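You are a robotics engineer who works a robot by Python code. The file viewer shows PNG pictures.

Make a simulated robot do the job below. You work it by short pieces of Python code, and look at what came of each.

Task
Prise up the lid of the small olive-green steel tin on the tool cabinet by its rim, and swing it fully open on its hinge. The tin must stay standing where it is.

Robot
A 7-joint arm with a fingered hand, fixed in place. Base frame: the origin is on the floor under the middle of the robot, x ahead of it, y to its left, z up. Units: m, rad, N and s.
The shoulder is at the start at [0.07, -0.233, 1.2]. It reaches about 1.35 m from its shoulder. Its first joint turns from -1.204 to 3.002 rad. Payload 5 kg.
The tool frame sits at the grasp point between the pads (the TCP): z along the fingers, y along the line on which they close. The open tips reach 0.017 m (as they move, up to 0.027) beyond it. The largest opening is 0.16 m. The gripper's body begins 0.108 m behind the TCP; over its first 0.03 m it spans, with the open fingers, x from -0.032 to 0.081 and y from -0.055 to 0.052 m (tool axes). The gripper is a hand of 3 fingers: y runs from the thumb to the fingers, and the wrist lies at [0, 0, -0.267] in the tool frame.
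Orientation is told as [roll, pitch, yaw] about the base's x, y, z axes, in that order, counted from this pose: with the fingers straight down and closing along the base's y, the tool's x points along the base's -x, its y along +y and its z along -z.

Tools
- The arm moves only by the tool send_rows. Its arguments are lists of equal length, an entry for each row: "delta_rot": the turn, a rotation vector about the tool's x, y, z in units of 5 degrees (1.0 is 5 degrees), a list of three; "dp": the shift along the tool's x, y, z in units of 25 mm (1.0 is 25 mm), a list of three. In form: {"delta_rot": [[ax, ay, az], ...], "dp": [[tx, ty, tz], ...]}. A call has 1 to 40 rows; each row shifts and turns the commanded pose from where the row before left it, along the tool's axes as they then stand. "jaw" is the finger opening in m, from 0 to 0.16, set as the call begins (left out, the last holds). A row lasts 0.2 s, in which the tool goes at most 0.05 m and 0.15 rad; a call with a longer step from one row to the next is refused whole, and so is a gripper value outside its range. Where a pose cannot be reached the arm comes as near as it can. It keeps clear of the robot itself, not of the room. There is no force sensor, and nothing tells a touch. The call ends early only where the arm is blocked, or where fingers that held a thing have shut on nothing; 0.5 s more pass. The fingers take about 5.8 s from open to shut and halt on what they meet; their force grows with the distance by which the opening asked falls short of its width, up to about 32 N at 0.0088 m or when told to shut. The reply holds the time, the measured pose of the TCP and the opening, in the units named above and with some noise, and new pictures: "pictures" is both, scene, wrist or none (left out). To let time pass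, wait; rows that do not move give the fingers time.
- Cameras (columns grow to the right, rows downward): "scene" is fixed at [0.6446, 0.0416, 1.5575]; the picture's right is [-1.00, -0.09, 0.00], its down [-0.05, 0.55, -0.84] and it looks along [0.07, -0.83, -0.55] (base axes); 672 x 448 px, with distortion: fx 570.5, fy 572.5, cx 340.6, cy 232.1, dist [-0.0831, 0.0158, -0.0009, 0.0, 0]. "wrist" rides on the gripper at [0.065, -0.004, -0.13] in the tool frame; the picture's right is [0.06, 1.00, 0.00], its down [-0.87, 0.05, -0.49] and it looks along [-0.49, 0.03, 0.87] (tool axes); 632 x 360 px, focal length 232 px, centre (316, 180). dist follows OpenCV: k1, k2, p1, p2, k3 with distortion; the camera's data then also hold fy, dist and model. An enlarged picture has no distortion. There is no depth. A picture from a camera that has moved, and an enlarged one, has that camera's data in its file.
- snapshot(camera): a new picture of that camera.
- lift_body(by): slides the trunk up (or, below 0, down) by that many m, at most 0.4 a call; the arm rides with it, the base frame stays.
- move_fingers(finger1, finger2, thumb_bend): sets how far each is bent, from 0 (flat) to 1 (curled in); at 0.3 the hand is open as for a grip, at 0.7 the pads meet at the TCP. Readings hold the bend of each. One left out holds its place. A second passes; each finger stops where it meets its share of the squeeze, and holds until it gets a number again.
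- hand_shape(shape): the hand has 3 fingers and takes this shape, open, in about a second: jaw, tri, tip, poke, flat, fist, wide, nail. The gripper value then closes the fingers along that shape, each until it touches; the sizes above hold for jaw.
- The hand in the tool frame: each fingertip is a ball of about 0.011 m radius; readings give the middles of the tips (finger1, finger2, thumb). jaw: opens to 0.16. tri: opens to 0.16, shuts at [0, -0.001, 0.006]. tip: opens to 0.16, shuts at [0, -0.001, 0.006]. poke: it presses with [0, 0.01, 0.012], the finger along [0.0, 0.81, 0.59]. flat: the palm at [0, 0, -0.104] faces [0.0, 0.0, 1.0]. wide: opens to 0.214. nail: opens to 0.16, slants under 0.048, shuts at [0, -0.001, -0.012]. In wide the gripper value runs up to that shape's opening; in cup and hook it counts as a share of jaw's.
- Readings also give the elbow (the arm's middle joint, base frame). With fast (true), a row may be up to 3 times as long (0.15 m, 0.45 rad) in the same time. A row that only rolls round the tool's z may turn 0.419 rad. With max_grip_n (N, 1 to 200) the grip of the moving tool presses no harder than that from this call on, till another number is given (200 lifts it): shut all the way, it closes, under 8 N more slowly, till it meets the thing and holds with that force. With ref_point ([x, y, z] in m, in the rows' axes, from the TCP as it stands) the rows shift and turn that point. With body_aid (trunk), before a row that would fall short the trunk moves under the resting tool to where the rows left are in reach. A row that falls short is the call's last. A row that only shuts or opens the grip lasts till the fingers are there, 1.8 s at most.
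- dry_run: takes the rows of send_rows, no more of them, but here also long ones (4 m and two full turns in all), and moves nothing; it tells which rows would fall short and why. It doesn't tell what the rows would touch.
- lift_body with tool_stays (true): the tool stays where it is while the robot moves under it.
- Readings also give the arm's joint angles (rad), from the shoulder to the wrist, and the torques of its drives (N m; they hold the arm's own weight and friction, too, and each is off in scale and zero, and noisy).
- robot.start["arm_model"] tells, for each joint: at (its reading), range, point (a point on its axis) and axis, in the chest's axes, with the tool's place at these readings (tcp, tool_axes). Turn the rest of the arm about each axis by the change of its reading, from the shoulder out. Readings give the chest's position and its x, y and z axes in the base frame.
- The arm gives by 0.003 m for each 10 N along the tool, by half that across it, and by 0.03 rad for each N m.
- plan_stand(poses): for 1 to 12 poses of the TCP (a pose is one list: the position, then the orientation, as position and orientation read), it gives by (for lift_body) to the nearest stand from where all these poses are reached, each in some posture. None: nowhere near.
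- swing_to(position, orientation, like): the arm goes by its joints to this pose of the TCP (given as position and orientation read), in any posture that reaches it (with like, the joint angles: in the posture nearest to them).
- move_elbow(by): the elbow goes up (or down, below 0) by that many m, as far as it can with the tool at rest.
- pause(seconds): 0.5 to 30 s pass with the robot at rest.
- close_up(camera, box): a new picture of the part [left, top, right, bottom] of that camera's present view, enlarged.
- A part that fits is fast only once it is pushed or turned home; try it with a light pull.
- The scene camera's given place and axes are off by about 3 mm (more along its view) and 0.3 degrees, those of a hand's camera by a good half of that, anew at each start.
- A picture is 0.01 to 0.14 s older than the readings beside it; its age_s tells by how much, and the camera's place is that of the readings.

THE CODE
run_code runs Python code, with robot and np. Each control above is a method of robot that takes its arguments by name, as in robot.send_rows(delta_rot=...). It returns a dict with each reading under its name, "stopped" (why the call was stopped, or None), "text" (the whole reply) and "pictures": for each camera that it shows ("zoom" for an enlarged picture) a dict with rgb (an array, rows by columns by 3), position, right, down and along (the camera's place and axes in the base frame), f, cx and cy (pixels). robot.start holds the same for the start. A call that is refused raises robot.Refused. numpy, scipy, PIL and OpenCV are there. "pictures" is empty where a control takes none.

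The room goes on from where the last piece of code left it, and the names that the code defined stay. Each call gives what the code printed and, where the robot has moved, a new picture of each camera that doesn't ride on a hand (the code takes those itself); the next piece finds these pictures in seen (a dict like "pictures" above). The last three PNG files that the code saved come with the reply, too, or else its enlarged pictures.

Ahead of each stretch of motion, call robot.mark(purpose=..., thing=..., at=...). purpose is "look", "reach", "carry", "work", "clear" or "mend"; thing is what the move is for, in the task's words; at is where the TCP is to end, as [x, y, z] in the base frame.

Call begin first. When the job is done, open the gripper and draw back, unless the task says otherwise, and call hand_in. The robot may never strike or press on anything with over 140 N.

Request:
begin()

```text
The code runs in /workdir/runs/start0.
time: 0.0
position: [0.4657, -0.6506, 1.1797]
orientation: [-0.001, 0.002, 0.001]
opening: 0.16
shape: jaw
bend: [0.3, 0.3, 0.3]
fingertips: [[0.0149, 0.0896, 0.0072], [-0.0148, 0.0904, 0.0068], [0.0001, -0.0925, 0.0056]]
joint angles: [0.206, 2.377, -0.208, 2.009, -1.239, 0.724, 0.391]
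joint torques: [14.6, 33.35, 12.27, -9.78, -0.1, -0.03, 0.02]
elbow: [0.0243, -0.63, 1.599]
trunk travel left (down, up): [-0.59, 0.35]
chest position: [0.002, -0.0066, 1.1994]
chest axes: [[1.0, 0.0004, -0.0016], [-0.0004, 1.0, 0.0055], [0.0016, -0.0055, 1.0]]
at 0 s; pictures: scene
```

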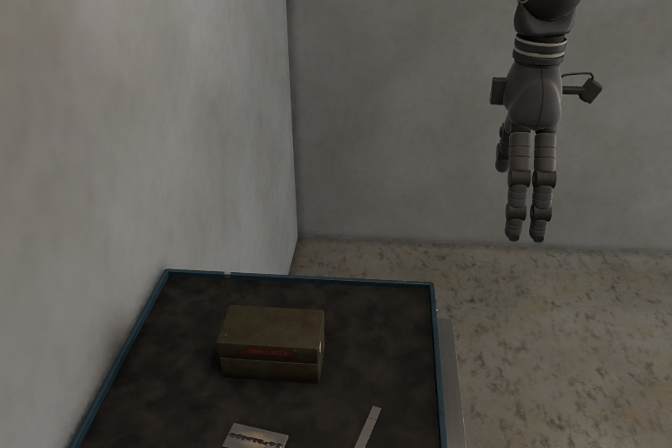

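```python
from PIL import Image
print(robot.start.keys())
print(robot.start["arm_model"])
r=robot.close_up(camera="scene",box=[200,285,350,400])
z=r['pictures']['zoom']; print({k:v for k,v in z.items() if k!='rgb'}, z['rgb'].shape)
Z0=z
Image.fromarray(z['rgb']).save('z0.png')
r=robot.snapshot(camera="wrist")
w=r['pictures']['wrist']; print({k:v for k,v in w.items() if k!='rgb'})
W0=w
Image.fromarray(w['rgb']).save('w0.png')
S0=robot.start['pictures']['scene']; print({k:v for k,v in S0.items() if k!='rgb'})
```

```text
dict_keys(['stopped', 'text', 'time', 'position', 'orientation', 'opening', 'shape', 'bend', 'fingertips', 'joint angles', 'joint torques', 'elbow', 'trunk travel left (down, up)', 'chest position', 'chest axes', 'pictures', 'arm_model'])
{'at': [0.20647, 2.37749, -0.207, 2.0094, -1.23883, 0.72414, 0.39043], 'range': [[-1.15192, 2.96706], [-0.40143, 2.56563], [-2.56563, 2.56563], [0.03491, 2.51327], [-1.46608, 1.46608], [-2.00713, 2.00713], [-3.00197, 3.00197]], 'point': [[0.0681, -0.1387, 0.0014], [0.0681, -0.2266, 0.0019], [0.0429, -0.3425, 0.1216], [0.0215, -0.6185, 0.4032], [0.4381, -0.5773, 0.325], [0.462, -0.6358, 0.2551], [0.4621, -0.6363, 0.2001]], 'axis': [[0.0, -1.0, 0.0055], [-0.9784, -0.0011, -0.2066], [-0.1492, -0.688, 0.7102], [0.0612, 0.7105, 0.7011], [0.284, -0.6857, 0.6701], [0.9246, 0.381, -0.0019], [0.0021, -0.0102, -0.9999]], 'slides': [False, False, False, False, False, False, False], 'tcp': [0.4626, -0.6385, -0.0116], 'tool_axes': [[-1.0, -0.0005, -0.0021], [-0.0005, 0.9999, -0.0102], [0.0021, -0.0102, -0.9999]]}
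{'position': array([0.6446, 0.0416, 1.5575]), 'right': array([-0.9961, -0.0877,  0.    ]), 'down': array([-0.0481,  0.5469, -0.8358]), 'along': array([ 0.0733, -0.8326, -0.5491]), 'f': 2188.5, 'cx': 590.9, 'cy': -202.5, 'age_s': 0.068} (448, 672, 3)
{'position': array([ 0.4014, -0.6559,  1.3086]), 'right': array([-0.0619,  0.9981,  0.0011]), 'down': array([0.8699, 0.0535, 0.4903]), 'along': array([ 0.4892,  0.0313, -0.8715]), 'f': 231.5, 'cx': 316.0, 'cy': 180.0, 'age_s': 0.035}
{'position': array([0.6446, 0.0416, 1.5575]), 'right': array([-0.9961, -0.0877,  0.    ]), 'down': array([-0.0481,  0.5469, -0.8358]), 'along': array([ 0.0733, -0.8326, -0.5491]), 'f': 570.5, 'cx': 340.6, 'cy': 232.1, 'fy': 572.5, 'dist': array([-0.0831,  0.0158, -0.0009,  0.    ,  0.    ]), 'model': 'radial', 'age_s': 0.068}
at 0 s; pictures: z0.png, w0.png
```

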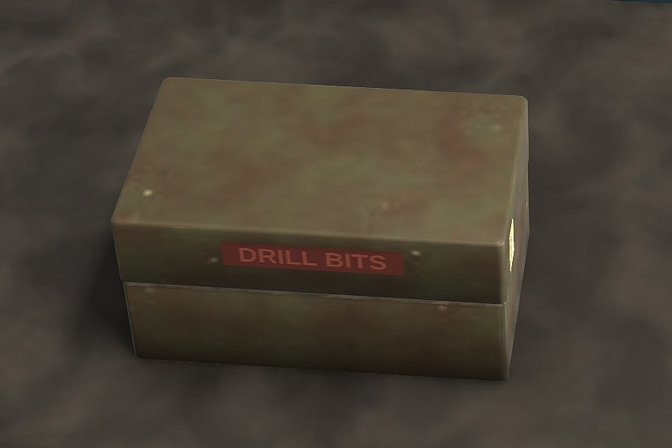

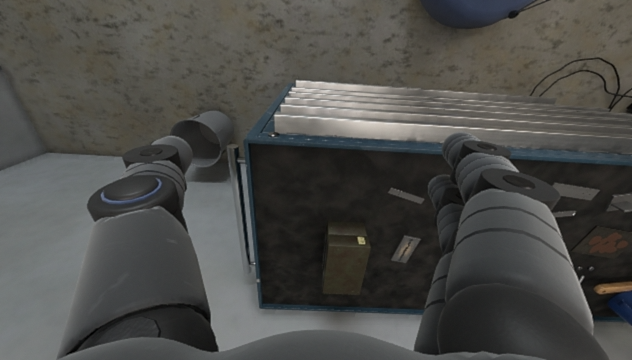

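```python
r=robot.close_up(camera="wrist",box=[280,210,420,305])
z=r['pictures']['zoom']; print({k:v for k,v in z.items() if k!='rgb'}, z['rgb'].shape)
ZW0=z
def sv(z,name,s=2,g=1.0):
    a=z['rgb'].astype(float)/255
    a=(a**g*255).clip(0,255).astype(np.uint8)
    im=Image.fromarray(a); im.resize((im.width*s,im.height*s),Image.LANCZOS).save(name)
sv(z,'zw0.png',2,0.7)
r=robot.close_up(camera="scene",box=[210,300,335,388])
Z1=r['pictures']['zoom']; print({k:v for k,v in Z1.items() if k!='rgb'})
sv(Z1,'z1.png',2,0.7)
```

```text
{'position': array([ 0.4014, -0.6559,  1.3086]), 'right': array([-0.0619,  0.9981,  0.0011]), 'down': array([0.8699, 0.0535, 0.4903]), 'along': array([ 0.4892,  0.0313, -0.8715]), 'f': 877.4, 'cx': 187.2, 'cy': -113.7, 'age_s': 0.035} (360, 632, 3)
{'position': array([0.6446, 0.0416, 1.5575]), 'right': array([-0.9961, -0.0877,  0.    ]), 'down': array([-0.0481,  0.5469, -0.8358]), 'along': array([ 0.0733, -0.8326, -0.5491]), 'f': 2859.8, 'cx': 681.0, 'cy': -339.8, 'age_s': 0.068}
at 0 s; pictures: zw0.png, z1.png
```

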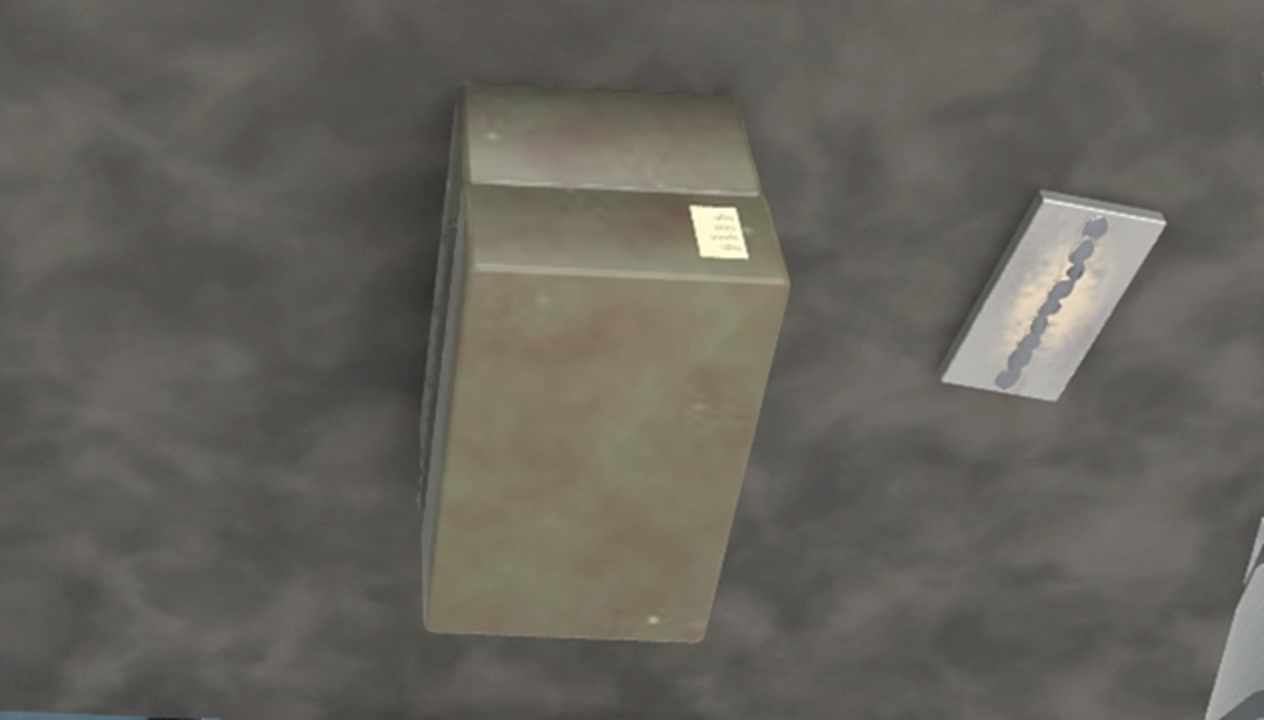

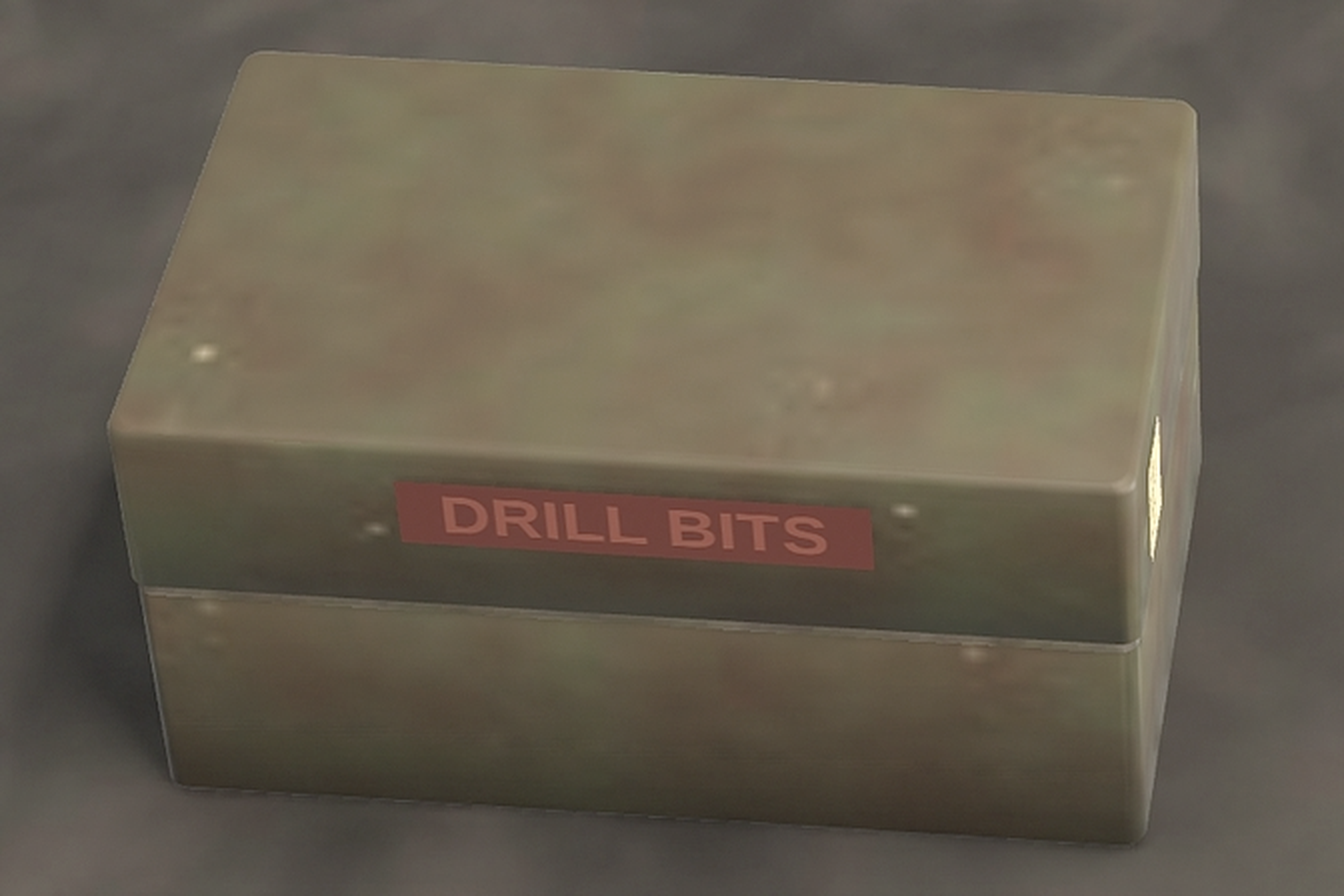

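```python
def ray(c,u,v,s=1):
    u=(u+0.5)/s-0.5; v=(v+0.5)/s-0.5
    d=np.array(c['along'])+np.array(c['right'])*(u-c['cx'])/c['f']+np.array(c['down'])*(v-c['cy'])/c.get('fy',c['f'])
    return np.array(c['position']),d/np.linalg.norm(d)
def tri(*rs):
    A=np.zeros((3,3));b=np.zeros(3)
    for p,d in rs:
        M=np.eye(3)-np.outer(d,d);A+=M;b+=M@p
    x=np.linalg.solve(A,b)
    return x,[round(float(np.linalg.norm(np.cross(x-p,d))),4) for p,d in rs]
def proj(c,X,s=1):
    d=np.array(X)-c['position']; z=d@c['along']
    return (np.array([c['cx']+c['f']*(d@c['right'])/z,c['cy']+c.get('fy',c['f'])*(d@c['down'])/z])+0.5)*s-0.5
np.set_printoptions(precision=4,suppress=True)
P={'tb+':((248,50),(427,632)),'tb-':((1197,100),(470,267)),'tf+':((106,428),(705,642)),'tf-':((1135,487),(790,283)),'bf-':((1145,845),(735,95)),'sf-':((1138,648),(762,194)),'spot':((204,353),(653,620))}
for k,(a,b) in P.items(): print(k,*tri(ray(Z1,*a,2),ray(ZW0,*b,2)))
r=robot.close_up(camera="wrist",box=[305,215,375,300])
ZW1=r['pictures']['zoom']; print({k:v for k,v in ZW1.items() if k!='rgb'})
sv(ZW1,'zw1.png',2,0.7)
r=robot.close_up(camera="wrist",box=[310,218,350,258])
ZW2=r['pictures']['zoom']; print({k:v for k,v in ZW2.items() if k!='rgb'})
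sv(ZW2,'zw2.png',2,0.7)
```

```text
tb+ [ 0.8731 -0.6112  0.983 ] [0.0006, 0.0006]
tb- [ 0.7267 -0.6117  0.9833] [0.001, 0.001]
tf+ [ 0.8724 -0.529   0.9834] [0.0007, 0.0007]
tf- [ 0.7263 -0.53    0.9838] [0.0006, 0.0006]
bf- [ 0.7264 -0.5308  0.9104] [0.0008, 0.0008]
sf- [ 0.7266 -0.5308  0.9512] [0.0007, 0.0007]
spot [ 0.8629 -0.5456  0.9832] [0.0003, 0.0003]
{'position': array([ 0.4014, -0.6559,  1.3086]), 'right': array([-0.0619,  0.9981,  0.0011]), 'down': array([0.8699, 0.0535, 0.4903]), 'along': array([ 0.4892,  0.0313, -0.8715]), 'f': 980.6, 'cx': 214.4, 'cy': -148.2, 'age_s': 0.035}
{'position': array([ 0.4014, -0.6559,  1.3086]), 'right': array([-0.0619,  0.9981,  0.0011]), 'down': array([0.8699, 0.0535, 0.4903]), 'along': array([ 0.4892,  0.0313, -0.8715]), 'f': 2083.7, 'cx': 190.0, 'cy': -342.0, 'age_s': 0.035}
at 0 s; pictures: zw1.png, zw2.png
```

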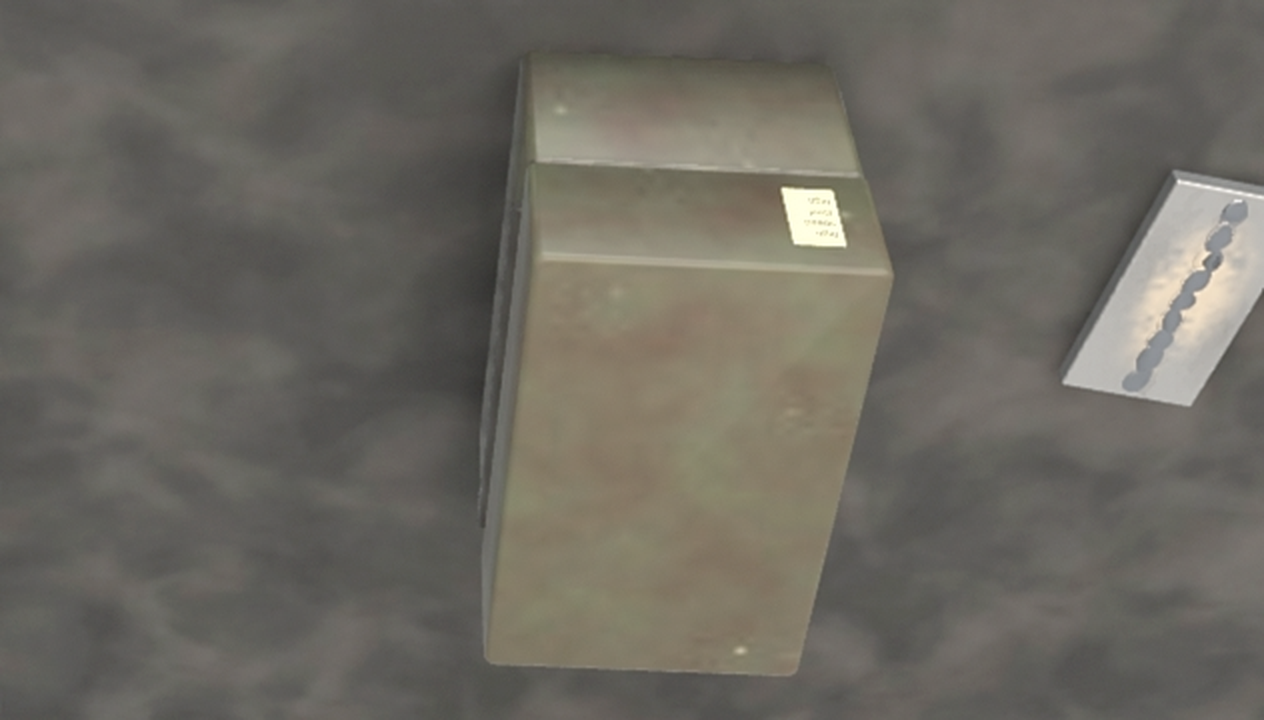

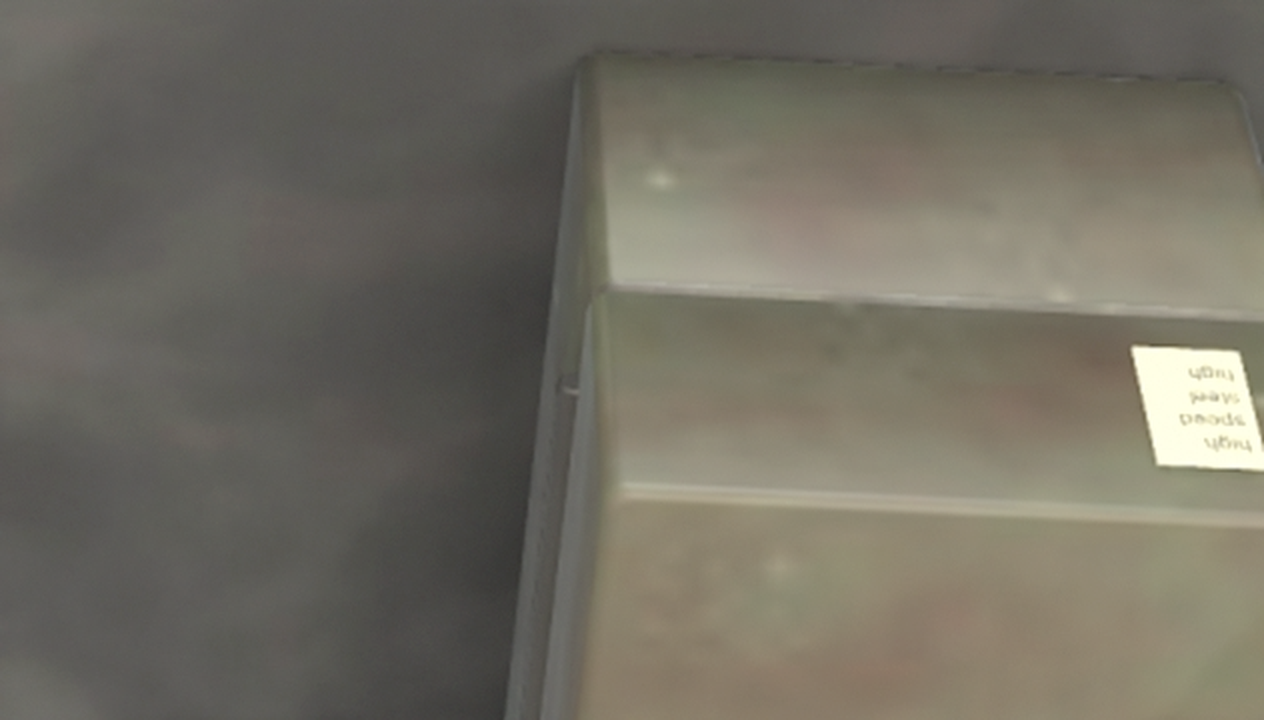

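```python
r=robot.close_up(camera="scene",box=[440,60,640,250])
H0=r['pictures']['zoom']; sv(H0,'h0.png',2,0.6)
sv(W0,'w0.png',2,0.8)
r=robot.close_up(camera="scene",box=[290,340,335,385])
sv(r['pictures']['zoom'],'z2.png',1,0.6)
```

```text
at 0 s; pictures: h0.png, w0.png, z2.png
```

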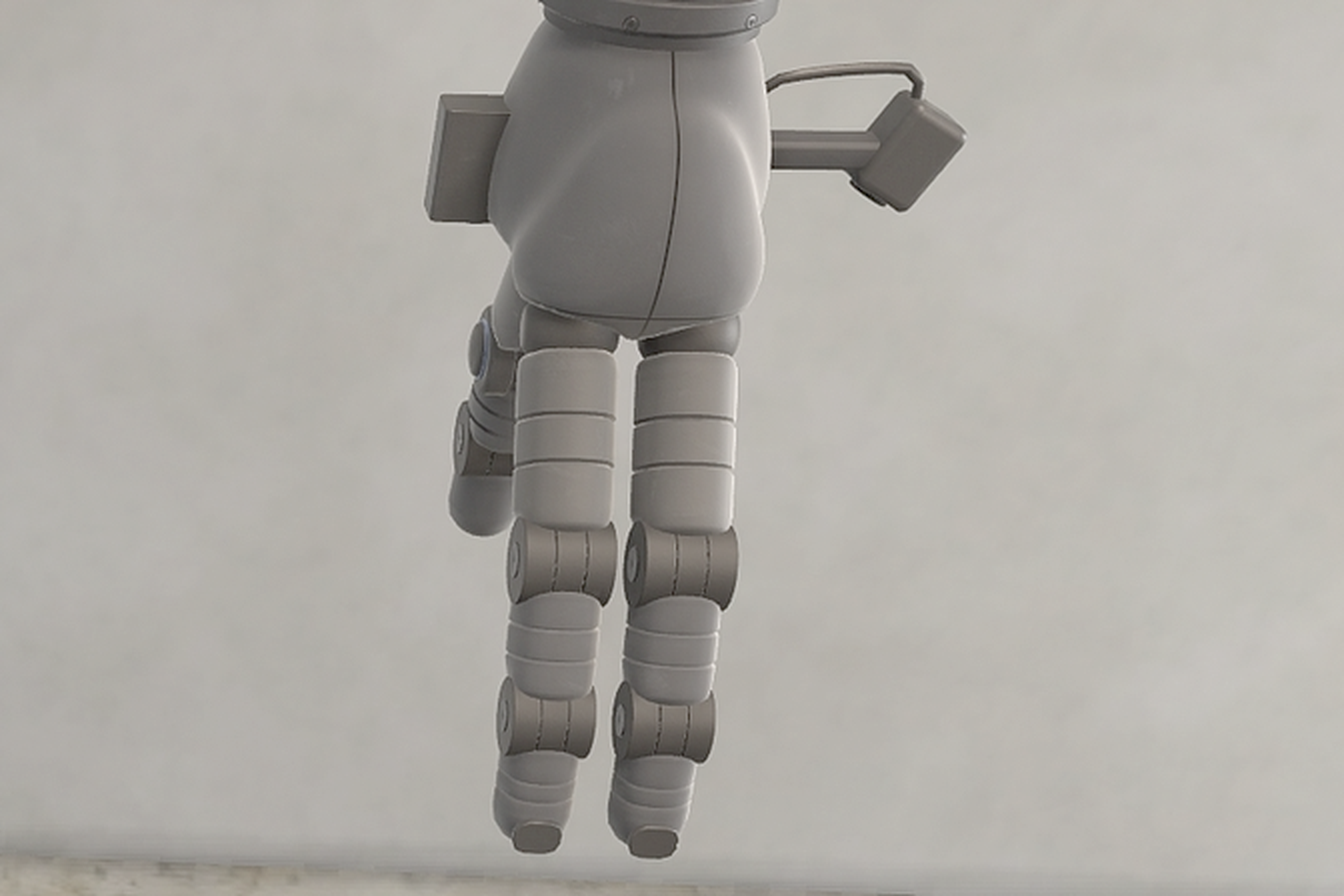

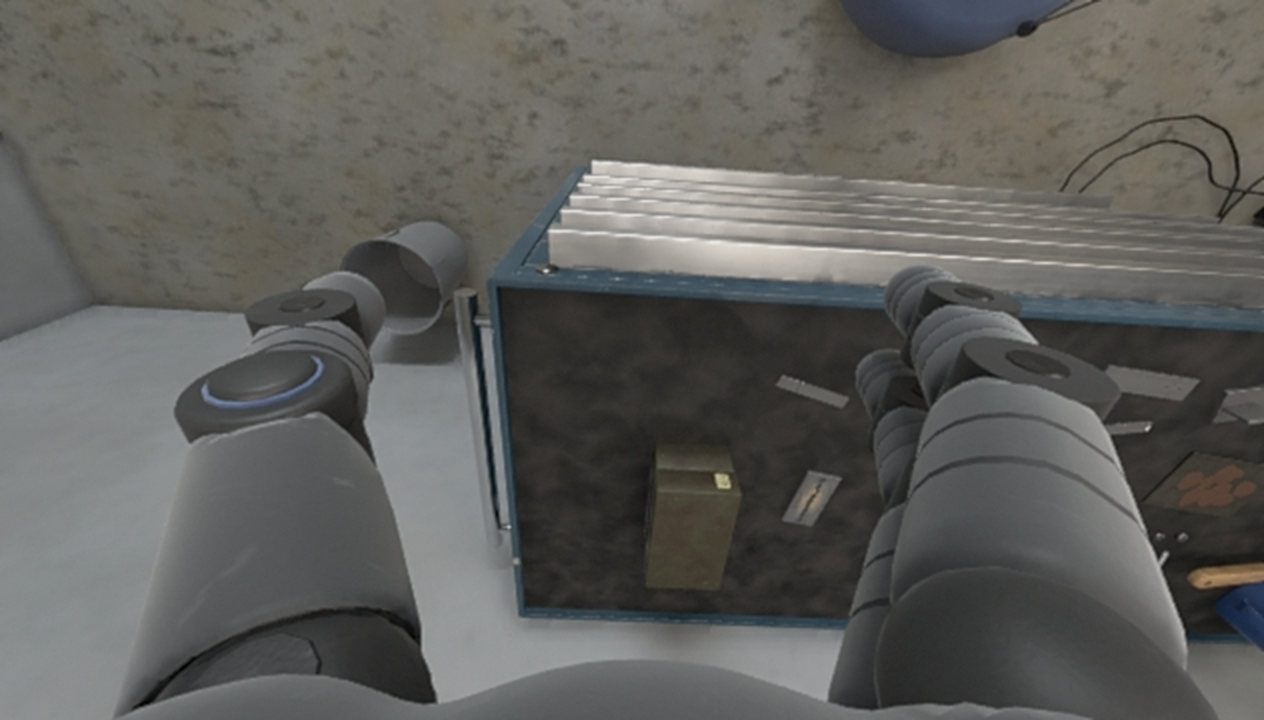

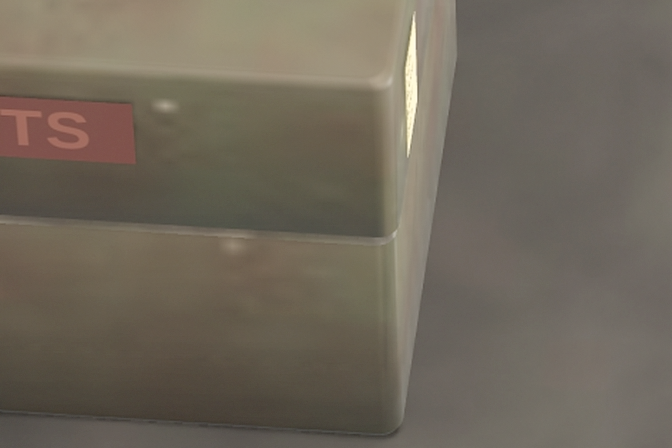

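```python
from scipy.spatial.transform import Rotation as Rot, Slerp
R0=np.diag([-1.,1,-1])
def o2R(o): return Rot.from_euler('xyz',o).as_matrix()@R0
def R2o(R): return Rot.from_matrix(R@R0.T).as_euler('xyz')
p0=np.array(robot.start['position']); Rs=o2R(robot.start['orientation'])
def onplane(r,n,c):
    p,d=r; n=np.array(n,float); return p+d*(c-p@n)/(d@n)
for name,uv,x in [('f1 dip',(972,293),0.027),('f1 pip',(1037,364),0.028),('th dip',(303,305),0.013),('th pip',(263,380),0.015)]:
    X=onplane(ray(W0,*uv,2),Rs[:,0],Rs[:,0]@p0+x); print(name,Rs.T@(X-p0))
for uv in [(492,280),(520,612),(840,625),(880,300)]:
    print(onplane(ray(W0,*uv,2),[0,0,1],0.92))
print('wall',onplane(ray(W0,240,313,2),[0,0,1],0),onplane(ray(W0,95,305,2),[0,0,1],0))
yaw=0.0052
ex=np.array([np.cos(yaw),np.sin(yaw),0]); ey=np.array([-np.sin(yaw),np.cos(yaw),0]); ez=np.array([0,0,1.])
C=np.array([0.7996,-0.5705,0.951])
Hg=C-ey*0.042
def Rtool(tilt,sgn=1):
    t=np.radians(tilt); z=-np.sin(t)*ey-np.cos(t)*ez; y=sgn*ex; return np.column_stack([np.cross(y,z),y,z])
def rows(poses,p,R):
    dp=[];dr=[]
    for q,Q in poses:
        dp.append((R.T@(q-p)/0.025).tolist()); dr.append((Rot.from_matrix(R.T@Q).as_rotvec()/np.radians(5)).tolist()); p,R=q,Q
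    return dict(dp=dp,delta_rot=dr)
def arc(G,RG,a):
    M=Rot.from_rotvec(ex*np.radians(a)).as_matrix(); return Hg+M@(G-Hg),M@RG
for sgn in (1,-1):
  for tilt in (35,):
    RG=Rtool(tilt,sgn); G=C+ey*0.02+ez*0.016-RG[:,2]*0.008
    poses=[(G-RG[:,2]*0.08,RG),(G,RG)]+[arc(G,RG,a) for a in range(10,131,10)]
    r=robot.dry_run(**rows(poses,p0,Rs)); print(sgn,tilt,r['text'])
```

```text
f1 dip [ 0.027   0.0835 -0.0182]
f1 pip [ 0.028   0.069  -0.0576]
th dip [ 0.013  -0.0875 -0.0172]
th pip [ 0.015  -0.071  -0.0555]
[ 0.5462 -0.7699  0.92  ]
[ 1.0283 -0.7728  0.92  ]
[ 1.0317 -0.3211  0.92  ]
[ 0.5437 -0.424   0.92  ]
wall [ 1.043  -1.8192  0.    ] [ 1.0431 -2.2486  0.    ]
1 35 would fall short: row 1, 2, 13, 14, 15 (row 1: joint 2, 5 at its end (1 is at the shoulder); short by 0.023 m and 0.105 rad; another posture of the arm reaches the last pose; with body_aid the robot looks for a place from which the rows are in reach)
fingertips at the last pose, as now bent (base frame): [[0.89, -0.667, 1.004], [0.89, -0.664, 0.975], [0.708, -0.668, 0.989]]
-1 35 would fall short: row 1, 2, 13, 14, 15 (row 1: joint 2, 5 at its end (1 is at the shoulder); short by 0.055 m and 0.227 rad; another posture of the arm reaches the last pose; with body_aid the robot looks for a place from which the rows are in reach)
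fingertips at the last pose, as now bent (base frame): [[0.71, -0.665, 0.974], [0.71, -0.667, 1.004], [0.892, -0.667, 0.989]]
at 0 s; pictures: scene
```

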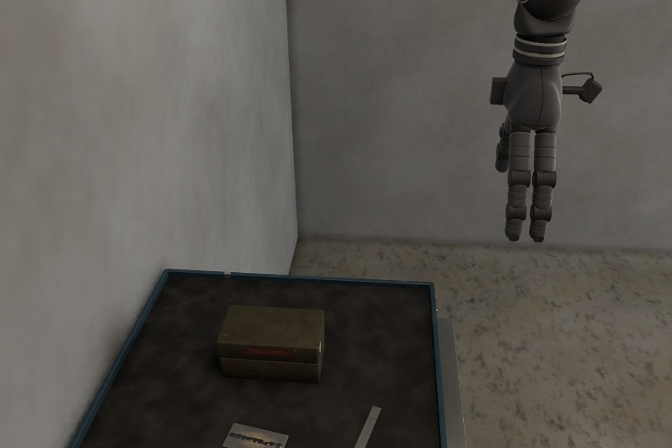

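```python
from scipy.optimize import least_squares, minimize
AM=robot.start['arm_model']; q_at=np.array(AM['at']); rng=np.array(AM['range']); pts=np.array(AM['point']); axs=np.array(AM['axis'])
chp=np.array(robot.start['chest position']); chR=np.array(robot.start['chest axes']).T
def fk(q,dz=0,full=False):
    R=np.eye(3);t=np.zeros(3);J=[]
    for i in range(7):
        J.append(chp+[0,0,dz]+chR@(R@pts[i]+t))
        M=Rot.from_rotvec(axs[i]/np.linalg.norm(axs[i])*(q[i]-q_at[i])).as_matrix()
        t=t+R@(pts[i]-M@pts[i]); R=R@M
    p=chp+[0,0,dz]+chR@(R@np.array(AM['tcp'])+t); Q=chR@R@np.array(AM['tool_axes']).T
    return (p,Q,J) if full else (p,Q)
print(fk(q_at))
def err(q,p,R,dz):
    a,B=fk(q,dz); return np.r_[a-p,0.3*Rot.from_matrix(B@R.T).as_rotvec()]
def best(p,R,dz,q0):
    x0=np.r_[q0,0]
    cons=[{'type':'eq','fun':lambda x:err(x[:7],p,R,dz)},{'type':'ineq','fun':lambda x:np.r_[x[:7]-rng[:,0]-x[7],rng[:,1]-x[:7]-x[7]]}]
    s=minimize(lambda x:-x[7]+0.01*np.sum((x[:7]-q0)**2),x0,constraints=cons,method='SLSQP',options=dict(maxiter=60))
    return s.x[:7],s.x[7],np.linalg.norm(err(s.x[:7],p,R,dz))
RG=Rtool(30,1); G=C+ey*0.02+ez*0.016-RG[:,2]*0.008
for dz in (0,0.15,0.3):
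    q=q_at.copy(); q[6]+=1.5
    print('dz',dz)
    for nm,(p,R) in [('pre',(G-RG[:,2]*0.07,RG))]+[(a,arc(G,RG,a)) for a in (0,30,60,90,105,120,135)]:
        q,m,e=best(p,R,dz,q); print(nm,q.round(2),round(m,3),round(e,4),fk(q,dz,True)[2][3].round(2))
```

```text
(array([ 0.4648, -0.6449,  1.1835]), array([[-1.    , -0.0009,  0.0005],
       [-0.0009,  1.    , -0.0047],
       [-0.0005, -0.0047, -1.    ]]))
dz 0
pre [-0.84  2.56  0.62  1.64 -1.46  0.2   2.33] 0.007 0.0 [ 0.45 -0.52  1.5 ]
0 [-0.9   2.51  0.6   1.64 -1.41  0.12  2.33] 0.058 0.0 [ 0.46 -0.55  1.46]
30 [-0.79  2.32  0.56  1.5  -1.22  0.53  2.08] 0.241 0.0 [ 0.38 -0.63  1.46]
60 [-0.83  2.24  0.47  1.25 -1.07  1.07  1.9 ] 0.327 0.0 [ 0.36 -0.66  1.42]
90 [-1.01  2.11  0.45  1.06 -0.26  1.59  2.45] 0.143 0.0 [ 0.34 -0.71  1.33]
105 [-1.28  2.18  0.63  0.79 -0.79  1.93  1.89] -0.125 0.0 [ 0.4  -0.68  1.27]
120 [-1.5   2.28  0.6   0.54 -0.86  2.36  1.68] -0.351 0.0 [ 0.45 -0.64  1.19]
135 [-1.75  2.33  0.87  0.33 -0.79  2.57  1.8 ] -0.593 0.0 [ 0.47 -0.62  1.11]
dz 0.15
pre [-1.07  2.51  0.7   1.65 -1.41  0.03  2.42] 0.06 0.0 [ 0.49 -0.55  1.55]
0 [-1.1   2.52  0.59  1.62 -1.27  0.01  2.42] 0.05 0.0 [ 0.5  -0.55  1.53]
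30 [-0.93  2.34  0.44  1.54 -0.94  0.45  2.2 ] 0.221 0.0 [ 0.41 -0.62  1.56]
60 [-0.9   2.32  0.12  1.34 -0.27  1.04  2.37] 0.249 0.0 [ 0.4  -0.64  1.56]
90 [-1.32  2.11  0.61  0.98 -0.16  1.53  2.4 ] -0.168 0.0 [ 0.37 -0.71  1.4 ]
105 [-1.6   2.23  0.81  0.62 -0.7   1.93  1.85] -0.451 0.0 [ 0.43 -0.66  1.31]
120 [-1.91  2.32  1.17  0.27 -0.46  2.21  2.13] -0.755 0.0 [ 0.45 -0.62  1.2 ]
135 [-2.09  2.37  1.74  0.14  0.    2.24  2.75] -1163940965013.285 0.0432 [ 0.44 -0.6   1.14]
dz 0.3
pre [-1.21  2.62  0.51  1.59 -1.14  0.01  2.53] -0.053 0.0 [ 0.55 -0.5   1.65]
0 [-1.26  2.67  0.37  1.53 -0.97  0.03  2.54] -0.103 0.0 [ 0.56 -0.48  1.62]
30 [-1.09  2.5   0.18  1.5  -0.5   0.44  2.41] 0.061 0.0 [ 0.49 -0.56  1.68]
60 [-1.17  2.36  0.08  1.25  0.09  0.95  2.55] -0.016 0.0 [ 0.45 -0.63  1.62]
90 [-1.69  2.19  0.84  0.76 -0.24  1.55  2.22] -0.536 0.0 [ 0.41 -0.67  1.43]
105 [-2.04  2.38  1.22  0.19 -0.12  2.    2.34] -0.889 0.0 [ 0.45 -0.59  1.29]
120 [-2.08  2.4   1.3   0.14  0.    2.03  2.47] -1791275782954.711 0.0779 [ 0.45 -0.59  1.28]
135 [-2.08  2.4   1.3   0.14  0.    2.03  2.47] -2135869253829.402 0.1583 [ 0.45 -0.59  1.28]
at 0 s; pictures: none, as the robot has not moved
```

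```python
import time
rs=np.random.default_rng(0)
def poseat(a,tilt):
    M=Rot.from_rotvec(ex*np.radians(a)).as_matrix(); T=Hg+M@(C+ey*0.02+ez*0.016-Hg); R=Rtool(tilt,1); return T-R[:,2]*0.008,R
t0=time.time()
for dz in (-0.2,-0.1,0,0.07):
    q=q_at.copy(); q[6]+=1.5
    print('dz',dz)
    for a,t in [(0,35),(0,25),(0,15),(0,0),(60,-30),(90,-60),(110,-60),(110,-70),(110,-80),(110,-90),(180,-60)]:
        q,m,e=best(*poseat(a,t),dz,q); print((a,t),q.round(2),round(m,3),round(e,4),fk(q,dz,True)[2][3].round(2))
print(time.time()-t0)
```

```text
dz -0.2
(0, 35) [-0.68  2.64  0.53  1.55 -1.54  0.29  2.16] -0.072 0.0 [ 0.41 -0.49  1.37]
(0, 25) [-0.65  2.58  0.52  1.51 -1.48  0.41  2.09] -0.018 0.0 [ 0.39 -0.51  1.37]
(0, 15) [-0.63  2.53  0.51  1.46 -1.44  0.53  2.03] 0.031 0.0 [ 0.37 -0.54  1.36]
(0, 0) [-0.62  2.47  0.49  1.38 -1.37  0.74  1.95] 0.096 0.0 [ 0.36 -0.57  1.35]
(60, -30) [-0.59  2.49  0.12  1.15 -0.95  1.45  1.95] 0.08 0.0 [ 0.35 -0.57  1.35]
(90, -60) [-0.75  2.15  0.39  1.02 -0.16  1.74  2.73] 0.271 0.0 [ 0.32 -0.69  1.21]
(110, -60) [-0.8   2.14  0.41  0.97 -0.1   1.77  2.76] 0.238 0.0 [ 0.32 -0.7   1.2 ]
(110, -70) [-0.96  2.06  0.68  0.93 -0.12  1.82  2.82] 0.183 0.0 [ 0.32 -0.72  1.14]
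(110, -80) [-1.07  2.07  0.8   0.86 -0.51  1.92  2.46] 0.086 0.0 [ 0.34 -0.71  1.12]
(110, -90) [-1.18  2.09  0.91  0.79 -0.73  2.04  2.26] -0.033 0.0 [ 0.36 -0.71  1.09]
(180, -60) [-0.91  2.12  0.43  0.92 -0.06  1.77  2.71] 0.239 0.0 [ 0.33 -0.7   1.16]
dz -0.1
(0, 35) [-0.79  2.59  0.56  1.62 -1.49  0.18  2.28] -0.02 0.0 [ 0.44 -0.51  1.42]
(0, 25) [-0.75  2.52  0.56  1.59 -1.42  0.29  2.21] 0.045 0.0 [ 0.41 -0.54  1.42]
(0, 15) [-0.73  2.46  0.56  1.55 -1.36  0.41  2.14] 0.105 0.0 [ 0.39 -0.57  1.41]
(0, 0) [-0.71  2.38  0.54  1.48 -1.28  0.61  2.06] 0.186 0.0 [ 0.37 -0.61  1.4 ]
(60, -30) [-0.74  2.33  0.41  1.16 -1.23  1.19  1.77] 0.239 0.0 [ 0.36 -0.63  1.37]
(90, -60) [-0.86  2.14  0.4   1.05 -0.33  1.66  2.47] 0.295 0.0 [ 0.33 -0.7   1.28]
(110, -60) [-0.89  2.14  0.4   1.   -0.26  1.7   2.5 ] 0.258 0.0 [ 0.34 -0.7   1.27]
(110, -70) [-1.04  2.13  0.56  0.9  -0.57  1.83  2.22] 0.111 0.0 [ 0.36 -0.7   1.23]
(110, -80) [-1.17  2.17  0.62  0.78 -0.79  2.03  1.98] -0.018 0.0 [ 0.39 -0.68  1.2 ]
(110, -90) [-1.3   2.16  0.75  0.73 -0.83  2.15  1.95] -0.144 0.0 [ 0.4  -0.69  1.16]
(180, -60) [-1.04  2.14  0.44  0.91 -0.34  1.72  2.35] 0.114 0.0 [ 0.36 -0.7   1.23]
dz 0
(0, 35) [-0.92  2.55  0.6   1.64 -1.45  0.08  2.37] 0.02 0.0 [ 0.47 -0.53  1.46]
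(0, 25) [-0.89  2.47  0.61  1.62 -1.37  0.18  2.29] 0.095 0.0 [ 0.44 -0.57  1.46]
(0, 15) [-0.86  2.4   0.61  1.59 -1.3   0.29  2.21] 0.164 0.0 [ 0.42 -0.6   1.46]
(0, 0) [-0.84  2.31  0.6   1.53 -1.21  0.48  2.12] 0.255 0.0 [ 0.38 -0.63  1.44]
(60, -30) [-0.83  2.24  0.47  1.25 -1.07  1.07  1.9 ] 0.327 0.0 [ 0.36 -0.66  1.42]
(90, -60) [-1.01  2.11  0.45  1.06 -0.26  1.59  2.45] 0.143 0.0 [ 0.34 -0.71  1.33]
(110, -60) [-1.05  2.11  0.46  1.   -0.23  1.63  2.45] 0.1 0.0 [ 0.35 -0.71  1.32]
(110, -70) [-1.22  2.13  0.64  0.86 -0.59  1.8   2.11] -0.067 0.0 [ 0.38 -0.7   1.28]
(110, -80) [-1.35  2.23  0.58  0.69 -0.86  2.1   1.75] -0.198 0.0 [ 0.43 -0.66  1.25]
(110, -90) [-1.47  2.27  0.6   0.6  -0.88  2.32  1.68] -0.316 0.0 [ 0.45 -0.65  1.21]
(180, -60) [-1.23  2.14  0.54  0.87 -0.37  1.67  2.24] -0.077 0.0 [ 0.38 -0.7   1.28]
dz 0.07
(0, 35) [-1.04  2.52  0.64  1.64 -1.42 -0.    2.41] 0.041 0.0 [ 0.49 -0.54  1.48]
(0, 25) [-1.    2.44  0.65  1.62 -1.34  0.09  2.32] 0.123 0.0 [ 0.46 -0.58  1.49]
(0, 15) [-0.96  2.38  0.64  1.6  -1.26  0.21  2.25] 0.19 0.0 [ 0.43 -0.61  1.49]
(0, 0) [-0.9   2.32  0.55  1.55 -1.08  0.44  2.17] 0.25 0.0 [ 0.4  -0.63  1.49]
(60, -30) [-0.84  2.25  0.31  1.32 -0.73  1.06  2.1 ] 0.311 0.0 [ 0.37 -0.66  1.49]
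(90, -60) [-1.14  2.1   0.52  1.04 -0.21  1.56  2.43] 0.009 0.0 [ 0.36 -0.71  1.36]
(110, -60) [-1.19  2.11  0.53  0.97 -0.22  1.6   2.4 ] -0.038 0.0 [ 0.36 -0.71  1.35]
(110, -70) [-1.36  2.15  0.71  0.81 -0.61  1.79  2.02] -0.212 0.0 [ 0.4  -0.69  1.31]
(110, -80) [-1.5   2.25  0.68  0.62 -0.82  2.09  1.75] -0.35 0.0 [ 0.44 -0.66  1.27]
(110, -90) [-1.63  2.3   0.72  0.48 -0.82  2.32  1.7 ] -0.483 0.0 [ 0.46 -0.64  1.22]
(180, -60) [-1.38  2.15  0.63  0.81 -0.39  1.66  2.16] -0.233 0.0 [ 0.4  -0.69  1.3 ]
0.5903370380401611
at 0 s; pictures: none, as the robot has not moved
```

```python
Rz=Rot.from_rotvec([0,0,-np.arctan2(0.015,0.168)]).as_matrix()
mP=np.array([-0.0075,-0.001,0.0075])
T0=C+ey*0.027+ez*0.019
def pinchpose(a,tilt,T=None):
    T=T0 if T is None else T
    M=Rot.from_rotvec(ex*np.radians(a)).as_matrix(); X=Hg+M@(T-Hg); R=Rtool(tilt,1)@Rz; return X-R@mP,R
G,RG=pinchpose(0,22)
pre=G-RG[:,2]*0.06
def ease(s): return s*s*(3-2*s)
def bez(P,s):
    P=[np.array(x) for x in P]
    while len(P)>1: P=[a*(1-s)+b*s for a,b in zip(P[:-1],P[1:])]
    return P[0]
def path(P,Ra,Rb,n,e=ease):
    sl=Slerp([0,1],Rot.from_matrix([Ra,Rb]))
    return [(bez(P,e(i/n)),sl(e(i/n)).as_matrix()) for i in range(1,n+1)]
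app=path([p0,pre-RG[:,2]*0.08-ex*0.03,pre],Rs,RG,17)
rw=rows(app,p0,Rs)
print(np.linalg.norm(rw['dp'],axis=1).max()*0.025,np.radians(np.linalg.norm(rw['delta_rot'],axis=1).max()*5))
full=app+[(G,RG)]+[pinchpose(a,max(22-a*0.8,-56)) for a in range(10,151,10)]
print(robot.dry_run(**rows(full,p0,Rs))['text'])
print(pre,G,R2o(RG))
```

```text
0.04248873781129782 0.13375390081478541
every row is in reach
fingertips at the last pose, as now bent (base frame): [[0.888, -0.664, 0.996], [0.891, -0.681, 0.971], [0.708, -0.684, 0.971]]
[ 0.7996 -0.5112  1.0298] [ 0.7997 -0.5337  0.9741] [-0.0359 -0.3824 -1.4696]
at 0 s; pictures: scene
```

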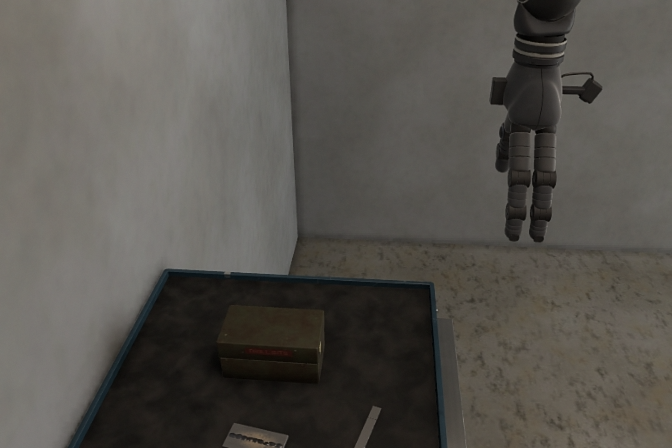

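```python
robot.mark(purpose="reach",thing="rim of the tin's lid",at=G.tolist())
r=robot.send_rows(**rw,pictures="wrist"); print(r['text'])
cp,cR=app[-1]
W1=r['pictures']['wrist']; sv(W1,'w1.png',2,0.8); r1=r
r=robot.close_up(camera="scene",box=[170,230,370,390])
Z3=r['pictures']['zoom']; sv(Z3,'z3.png',2,0.7)
```

```text
time: 4.5
position: [0.7989, -0.5107, 1.0313]
orientation: [-0.037, -0.383, -1.466]
opening: 0.1601
shape: jaw
bend: [0.3, 0.3, 0.3]
fingertips: [[0.0152, 0.09, 0.0063], [-0.0158, 0.0908, 0.0061], [0.0001, -0.0925, 0.0056]]
joint angles: [-0.75, 2.56, 0.511, 1.662, -1.3, 0.339, 2.229]
joint torques: [51.15, 14.48, 11.22, -8.4, -0.82, -0.41, 0.17]
elbow: [0.4213, -0.5248, 1.5289]
joints allow a turn about the tool's z of: [0.698, -5.236]
trunk travel left (down, up): [-0.59, 0.35]
chest position: [0.0056, -0.0048, 1.1987]
chest axes: [[1.0, 0.0, -0.0043], [0.0, 1.0, 0.0043], [0.0043, -0.0043, 1.0]]
at 5 s; pictures: scene, w1.png, z3.png
```

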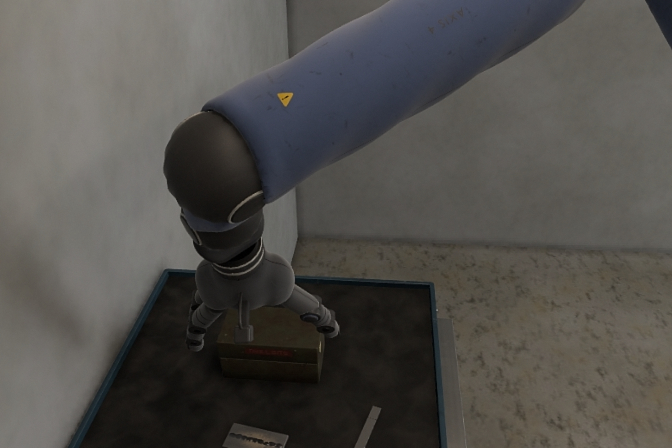

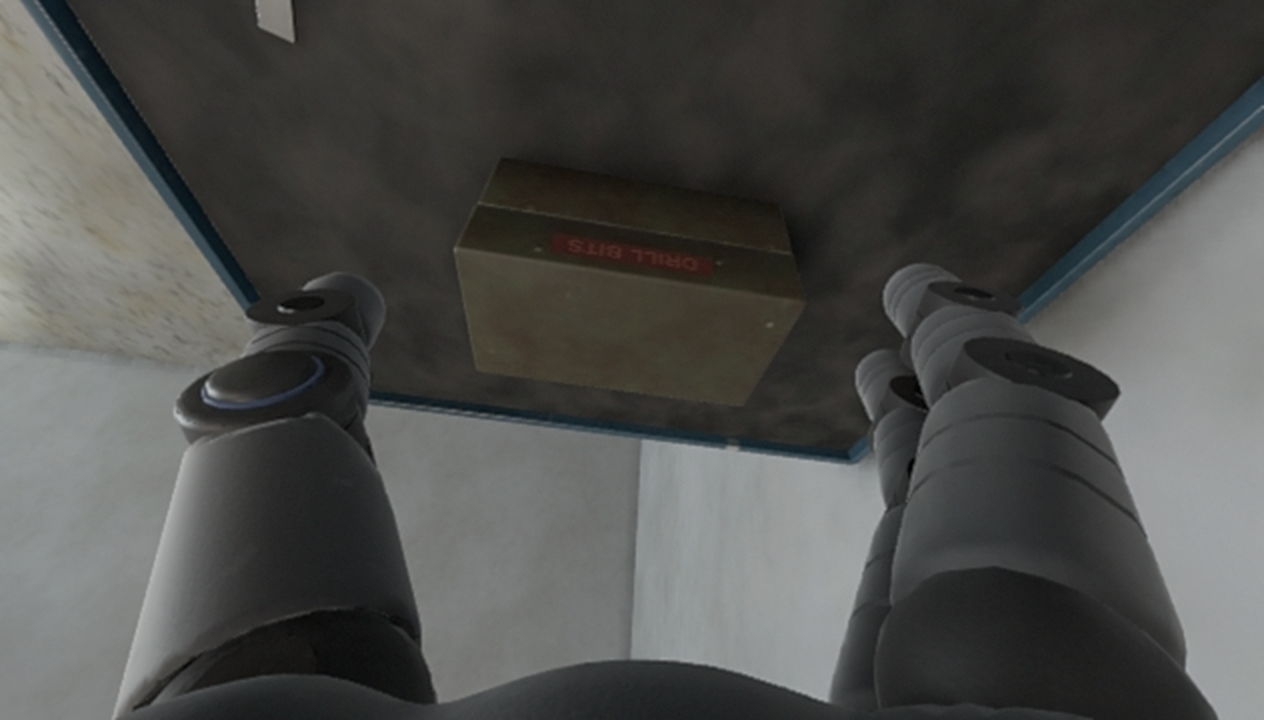

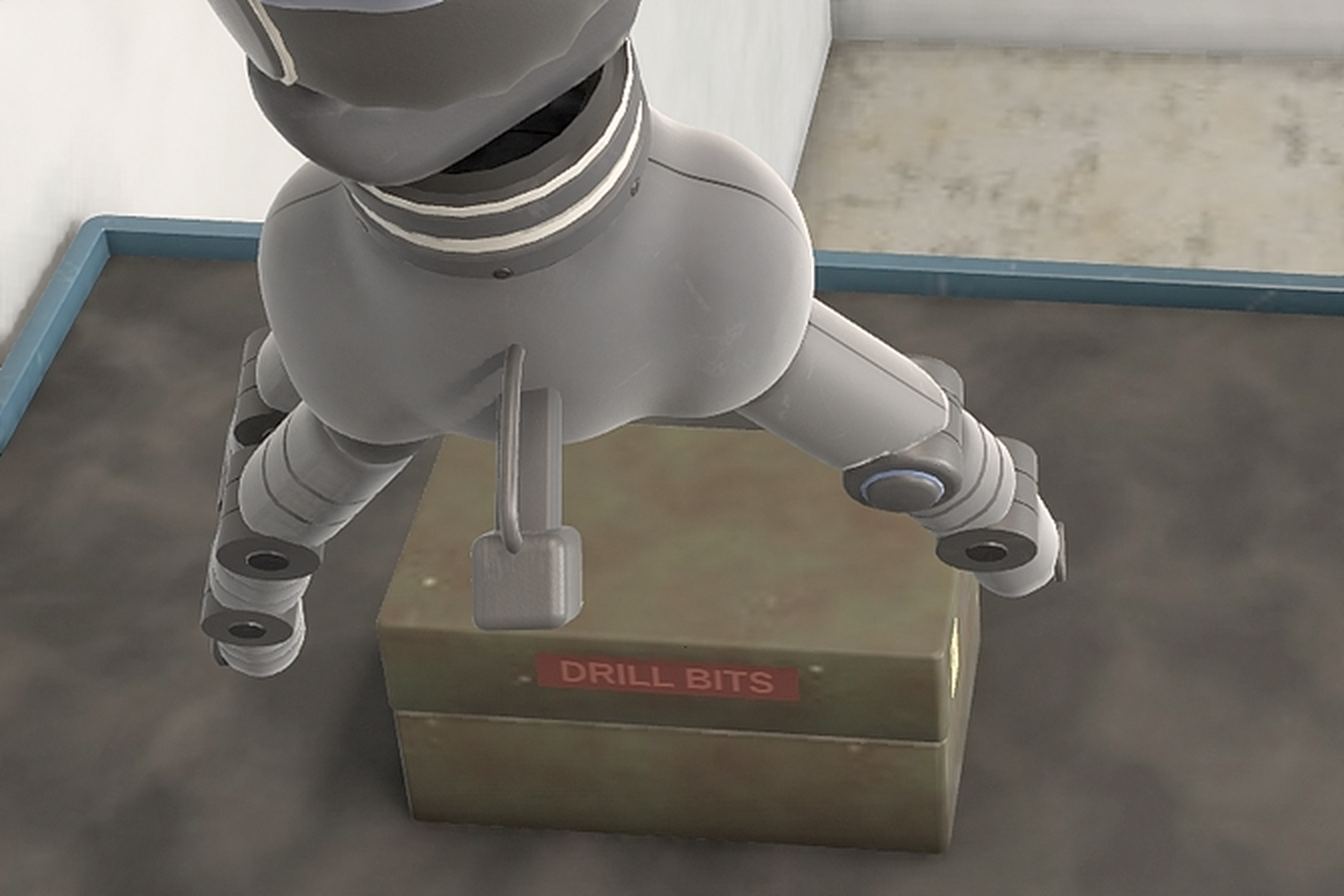

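```python
r=robot.close_up(camera="wrist",box=[210,70,420,210])
ZW3=r['pictures']['zoom']; sv(ZW3,'zw3.png',2,0.7)
print({k:v for k,v in ZW3.items() if k!='rgb'})
for k,(a,b) in P.items():
    X=tri(ray(Z1,*a,2),ray(ZW0,*b,2))[0]; print(k,proj(ZW3,X,2))
p1=np.array(r1['position']);R1=o2R(r1['orientation'])
for name,a,b in [('f1 dip',(972,293),(247,629)),('f1 pip',(1037,364),(267,560)),('th dip',(301,304),(987,552))]:
    X,e=tri(ray(W1,*a,2),ray(Z3,*b,2)); print(name,R1.T@(X-p1),e)
for t in r1['fingertips']: print(proj(W1,p1+R1@t,2),proj(Z3,p1+R1@t,2))
```

```text
{'position': array([ 0.789 , -0.4013,  1.1269]), 'right': array([ 0.9872,  0.149 , -0.0581]), 'down': array([ 0.1384, -0.614 ,  0.7771]), 'along': array([ 0.0801, -0.7751, -0.6268]), 'f': 595.4, 'cx': 318.6, 'cy': 282.9, 'age_s': 0.041}
tb+ [913.2894 697.9047]
tb- [231.8071 609.4576]
tf+ [1073.9733  434.9875]
tf- [167.9259 302.3625]
bf- [284.7163  64.4449]
sf- [228.2617 185.8092]
spot [980.2332 492.8692]
f1 dip [ 0.0287  0.0834 -0.0226] [0.0016, 0.0016]
f1 pip [ 0.029   0.0702 -0.0597] [0.0015, 0.0015]
th dip [ 0.0129 -0.0865 -0.0182] [0.0019, 0.0019]
[916.6362 306.4673] [257.8998 633.3488]
[886.8843 389.3074] [270.961  515.2275]
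[339.6584 317.5037] [1017.1487  553.2158]
at 5 s; pictures: zw3.png
```

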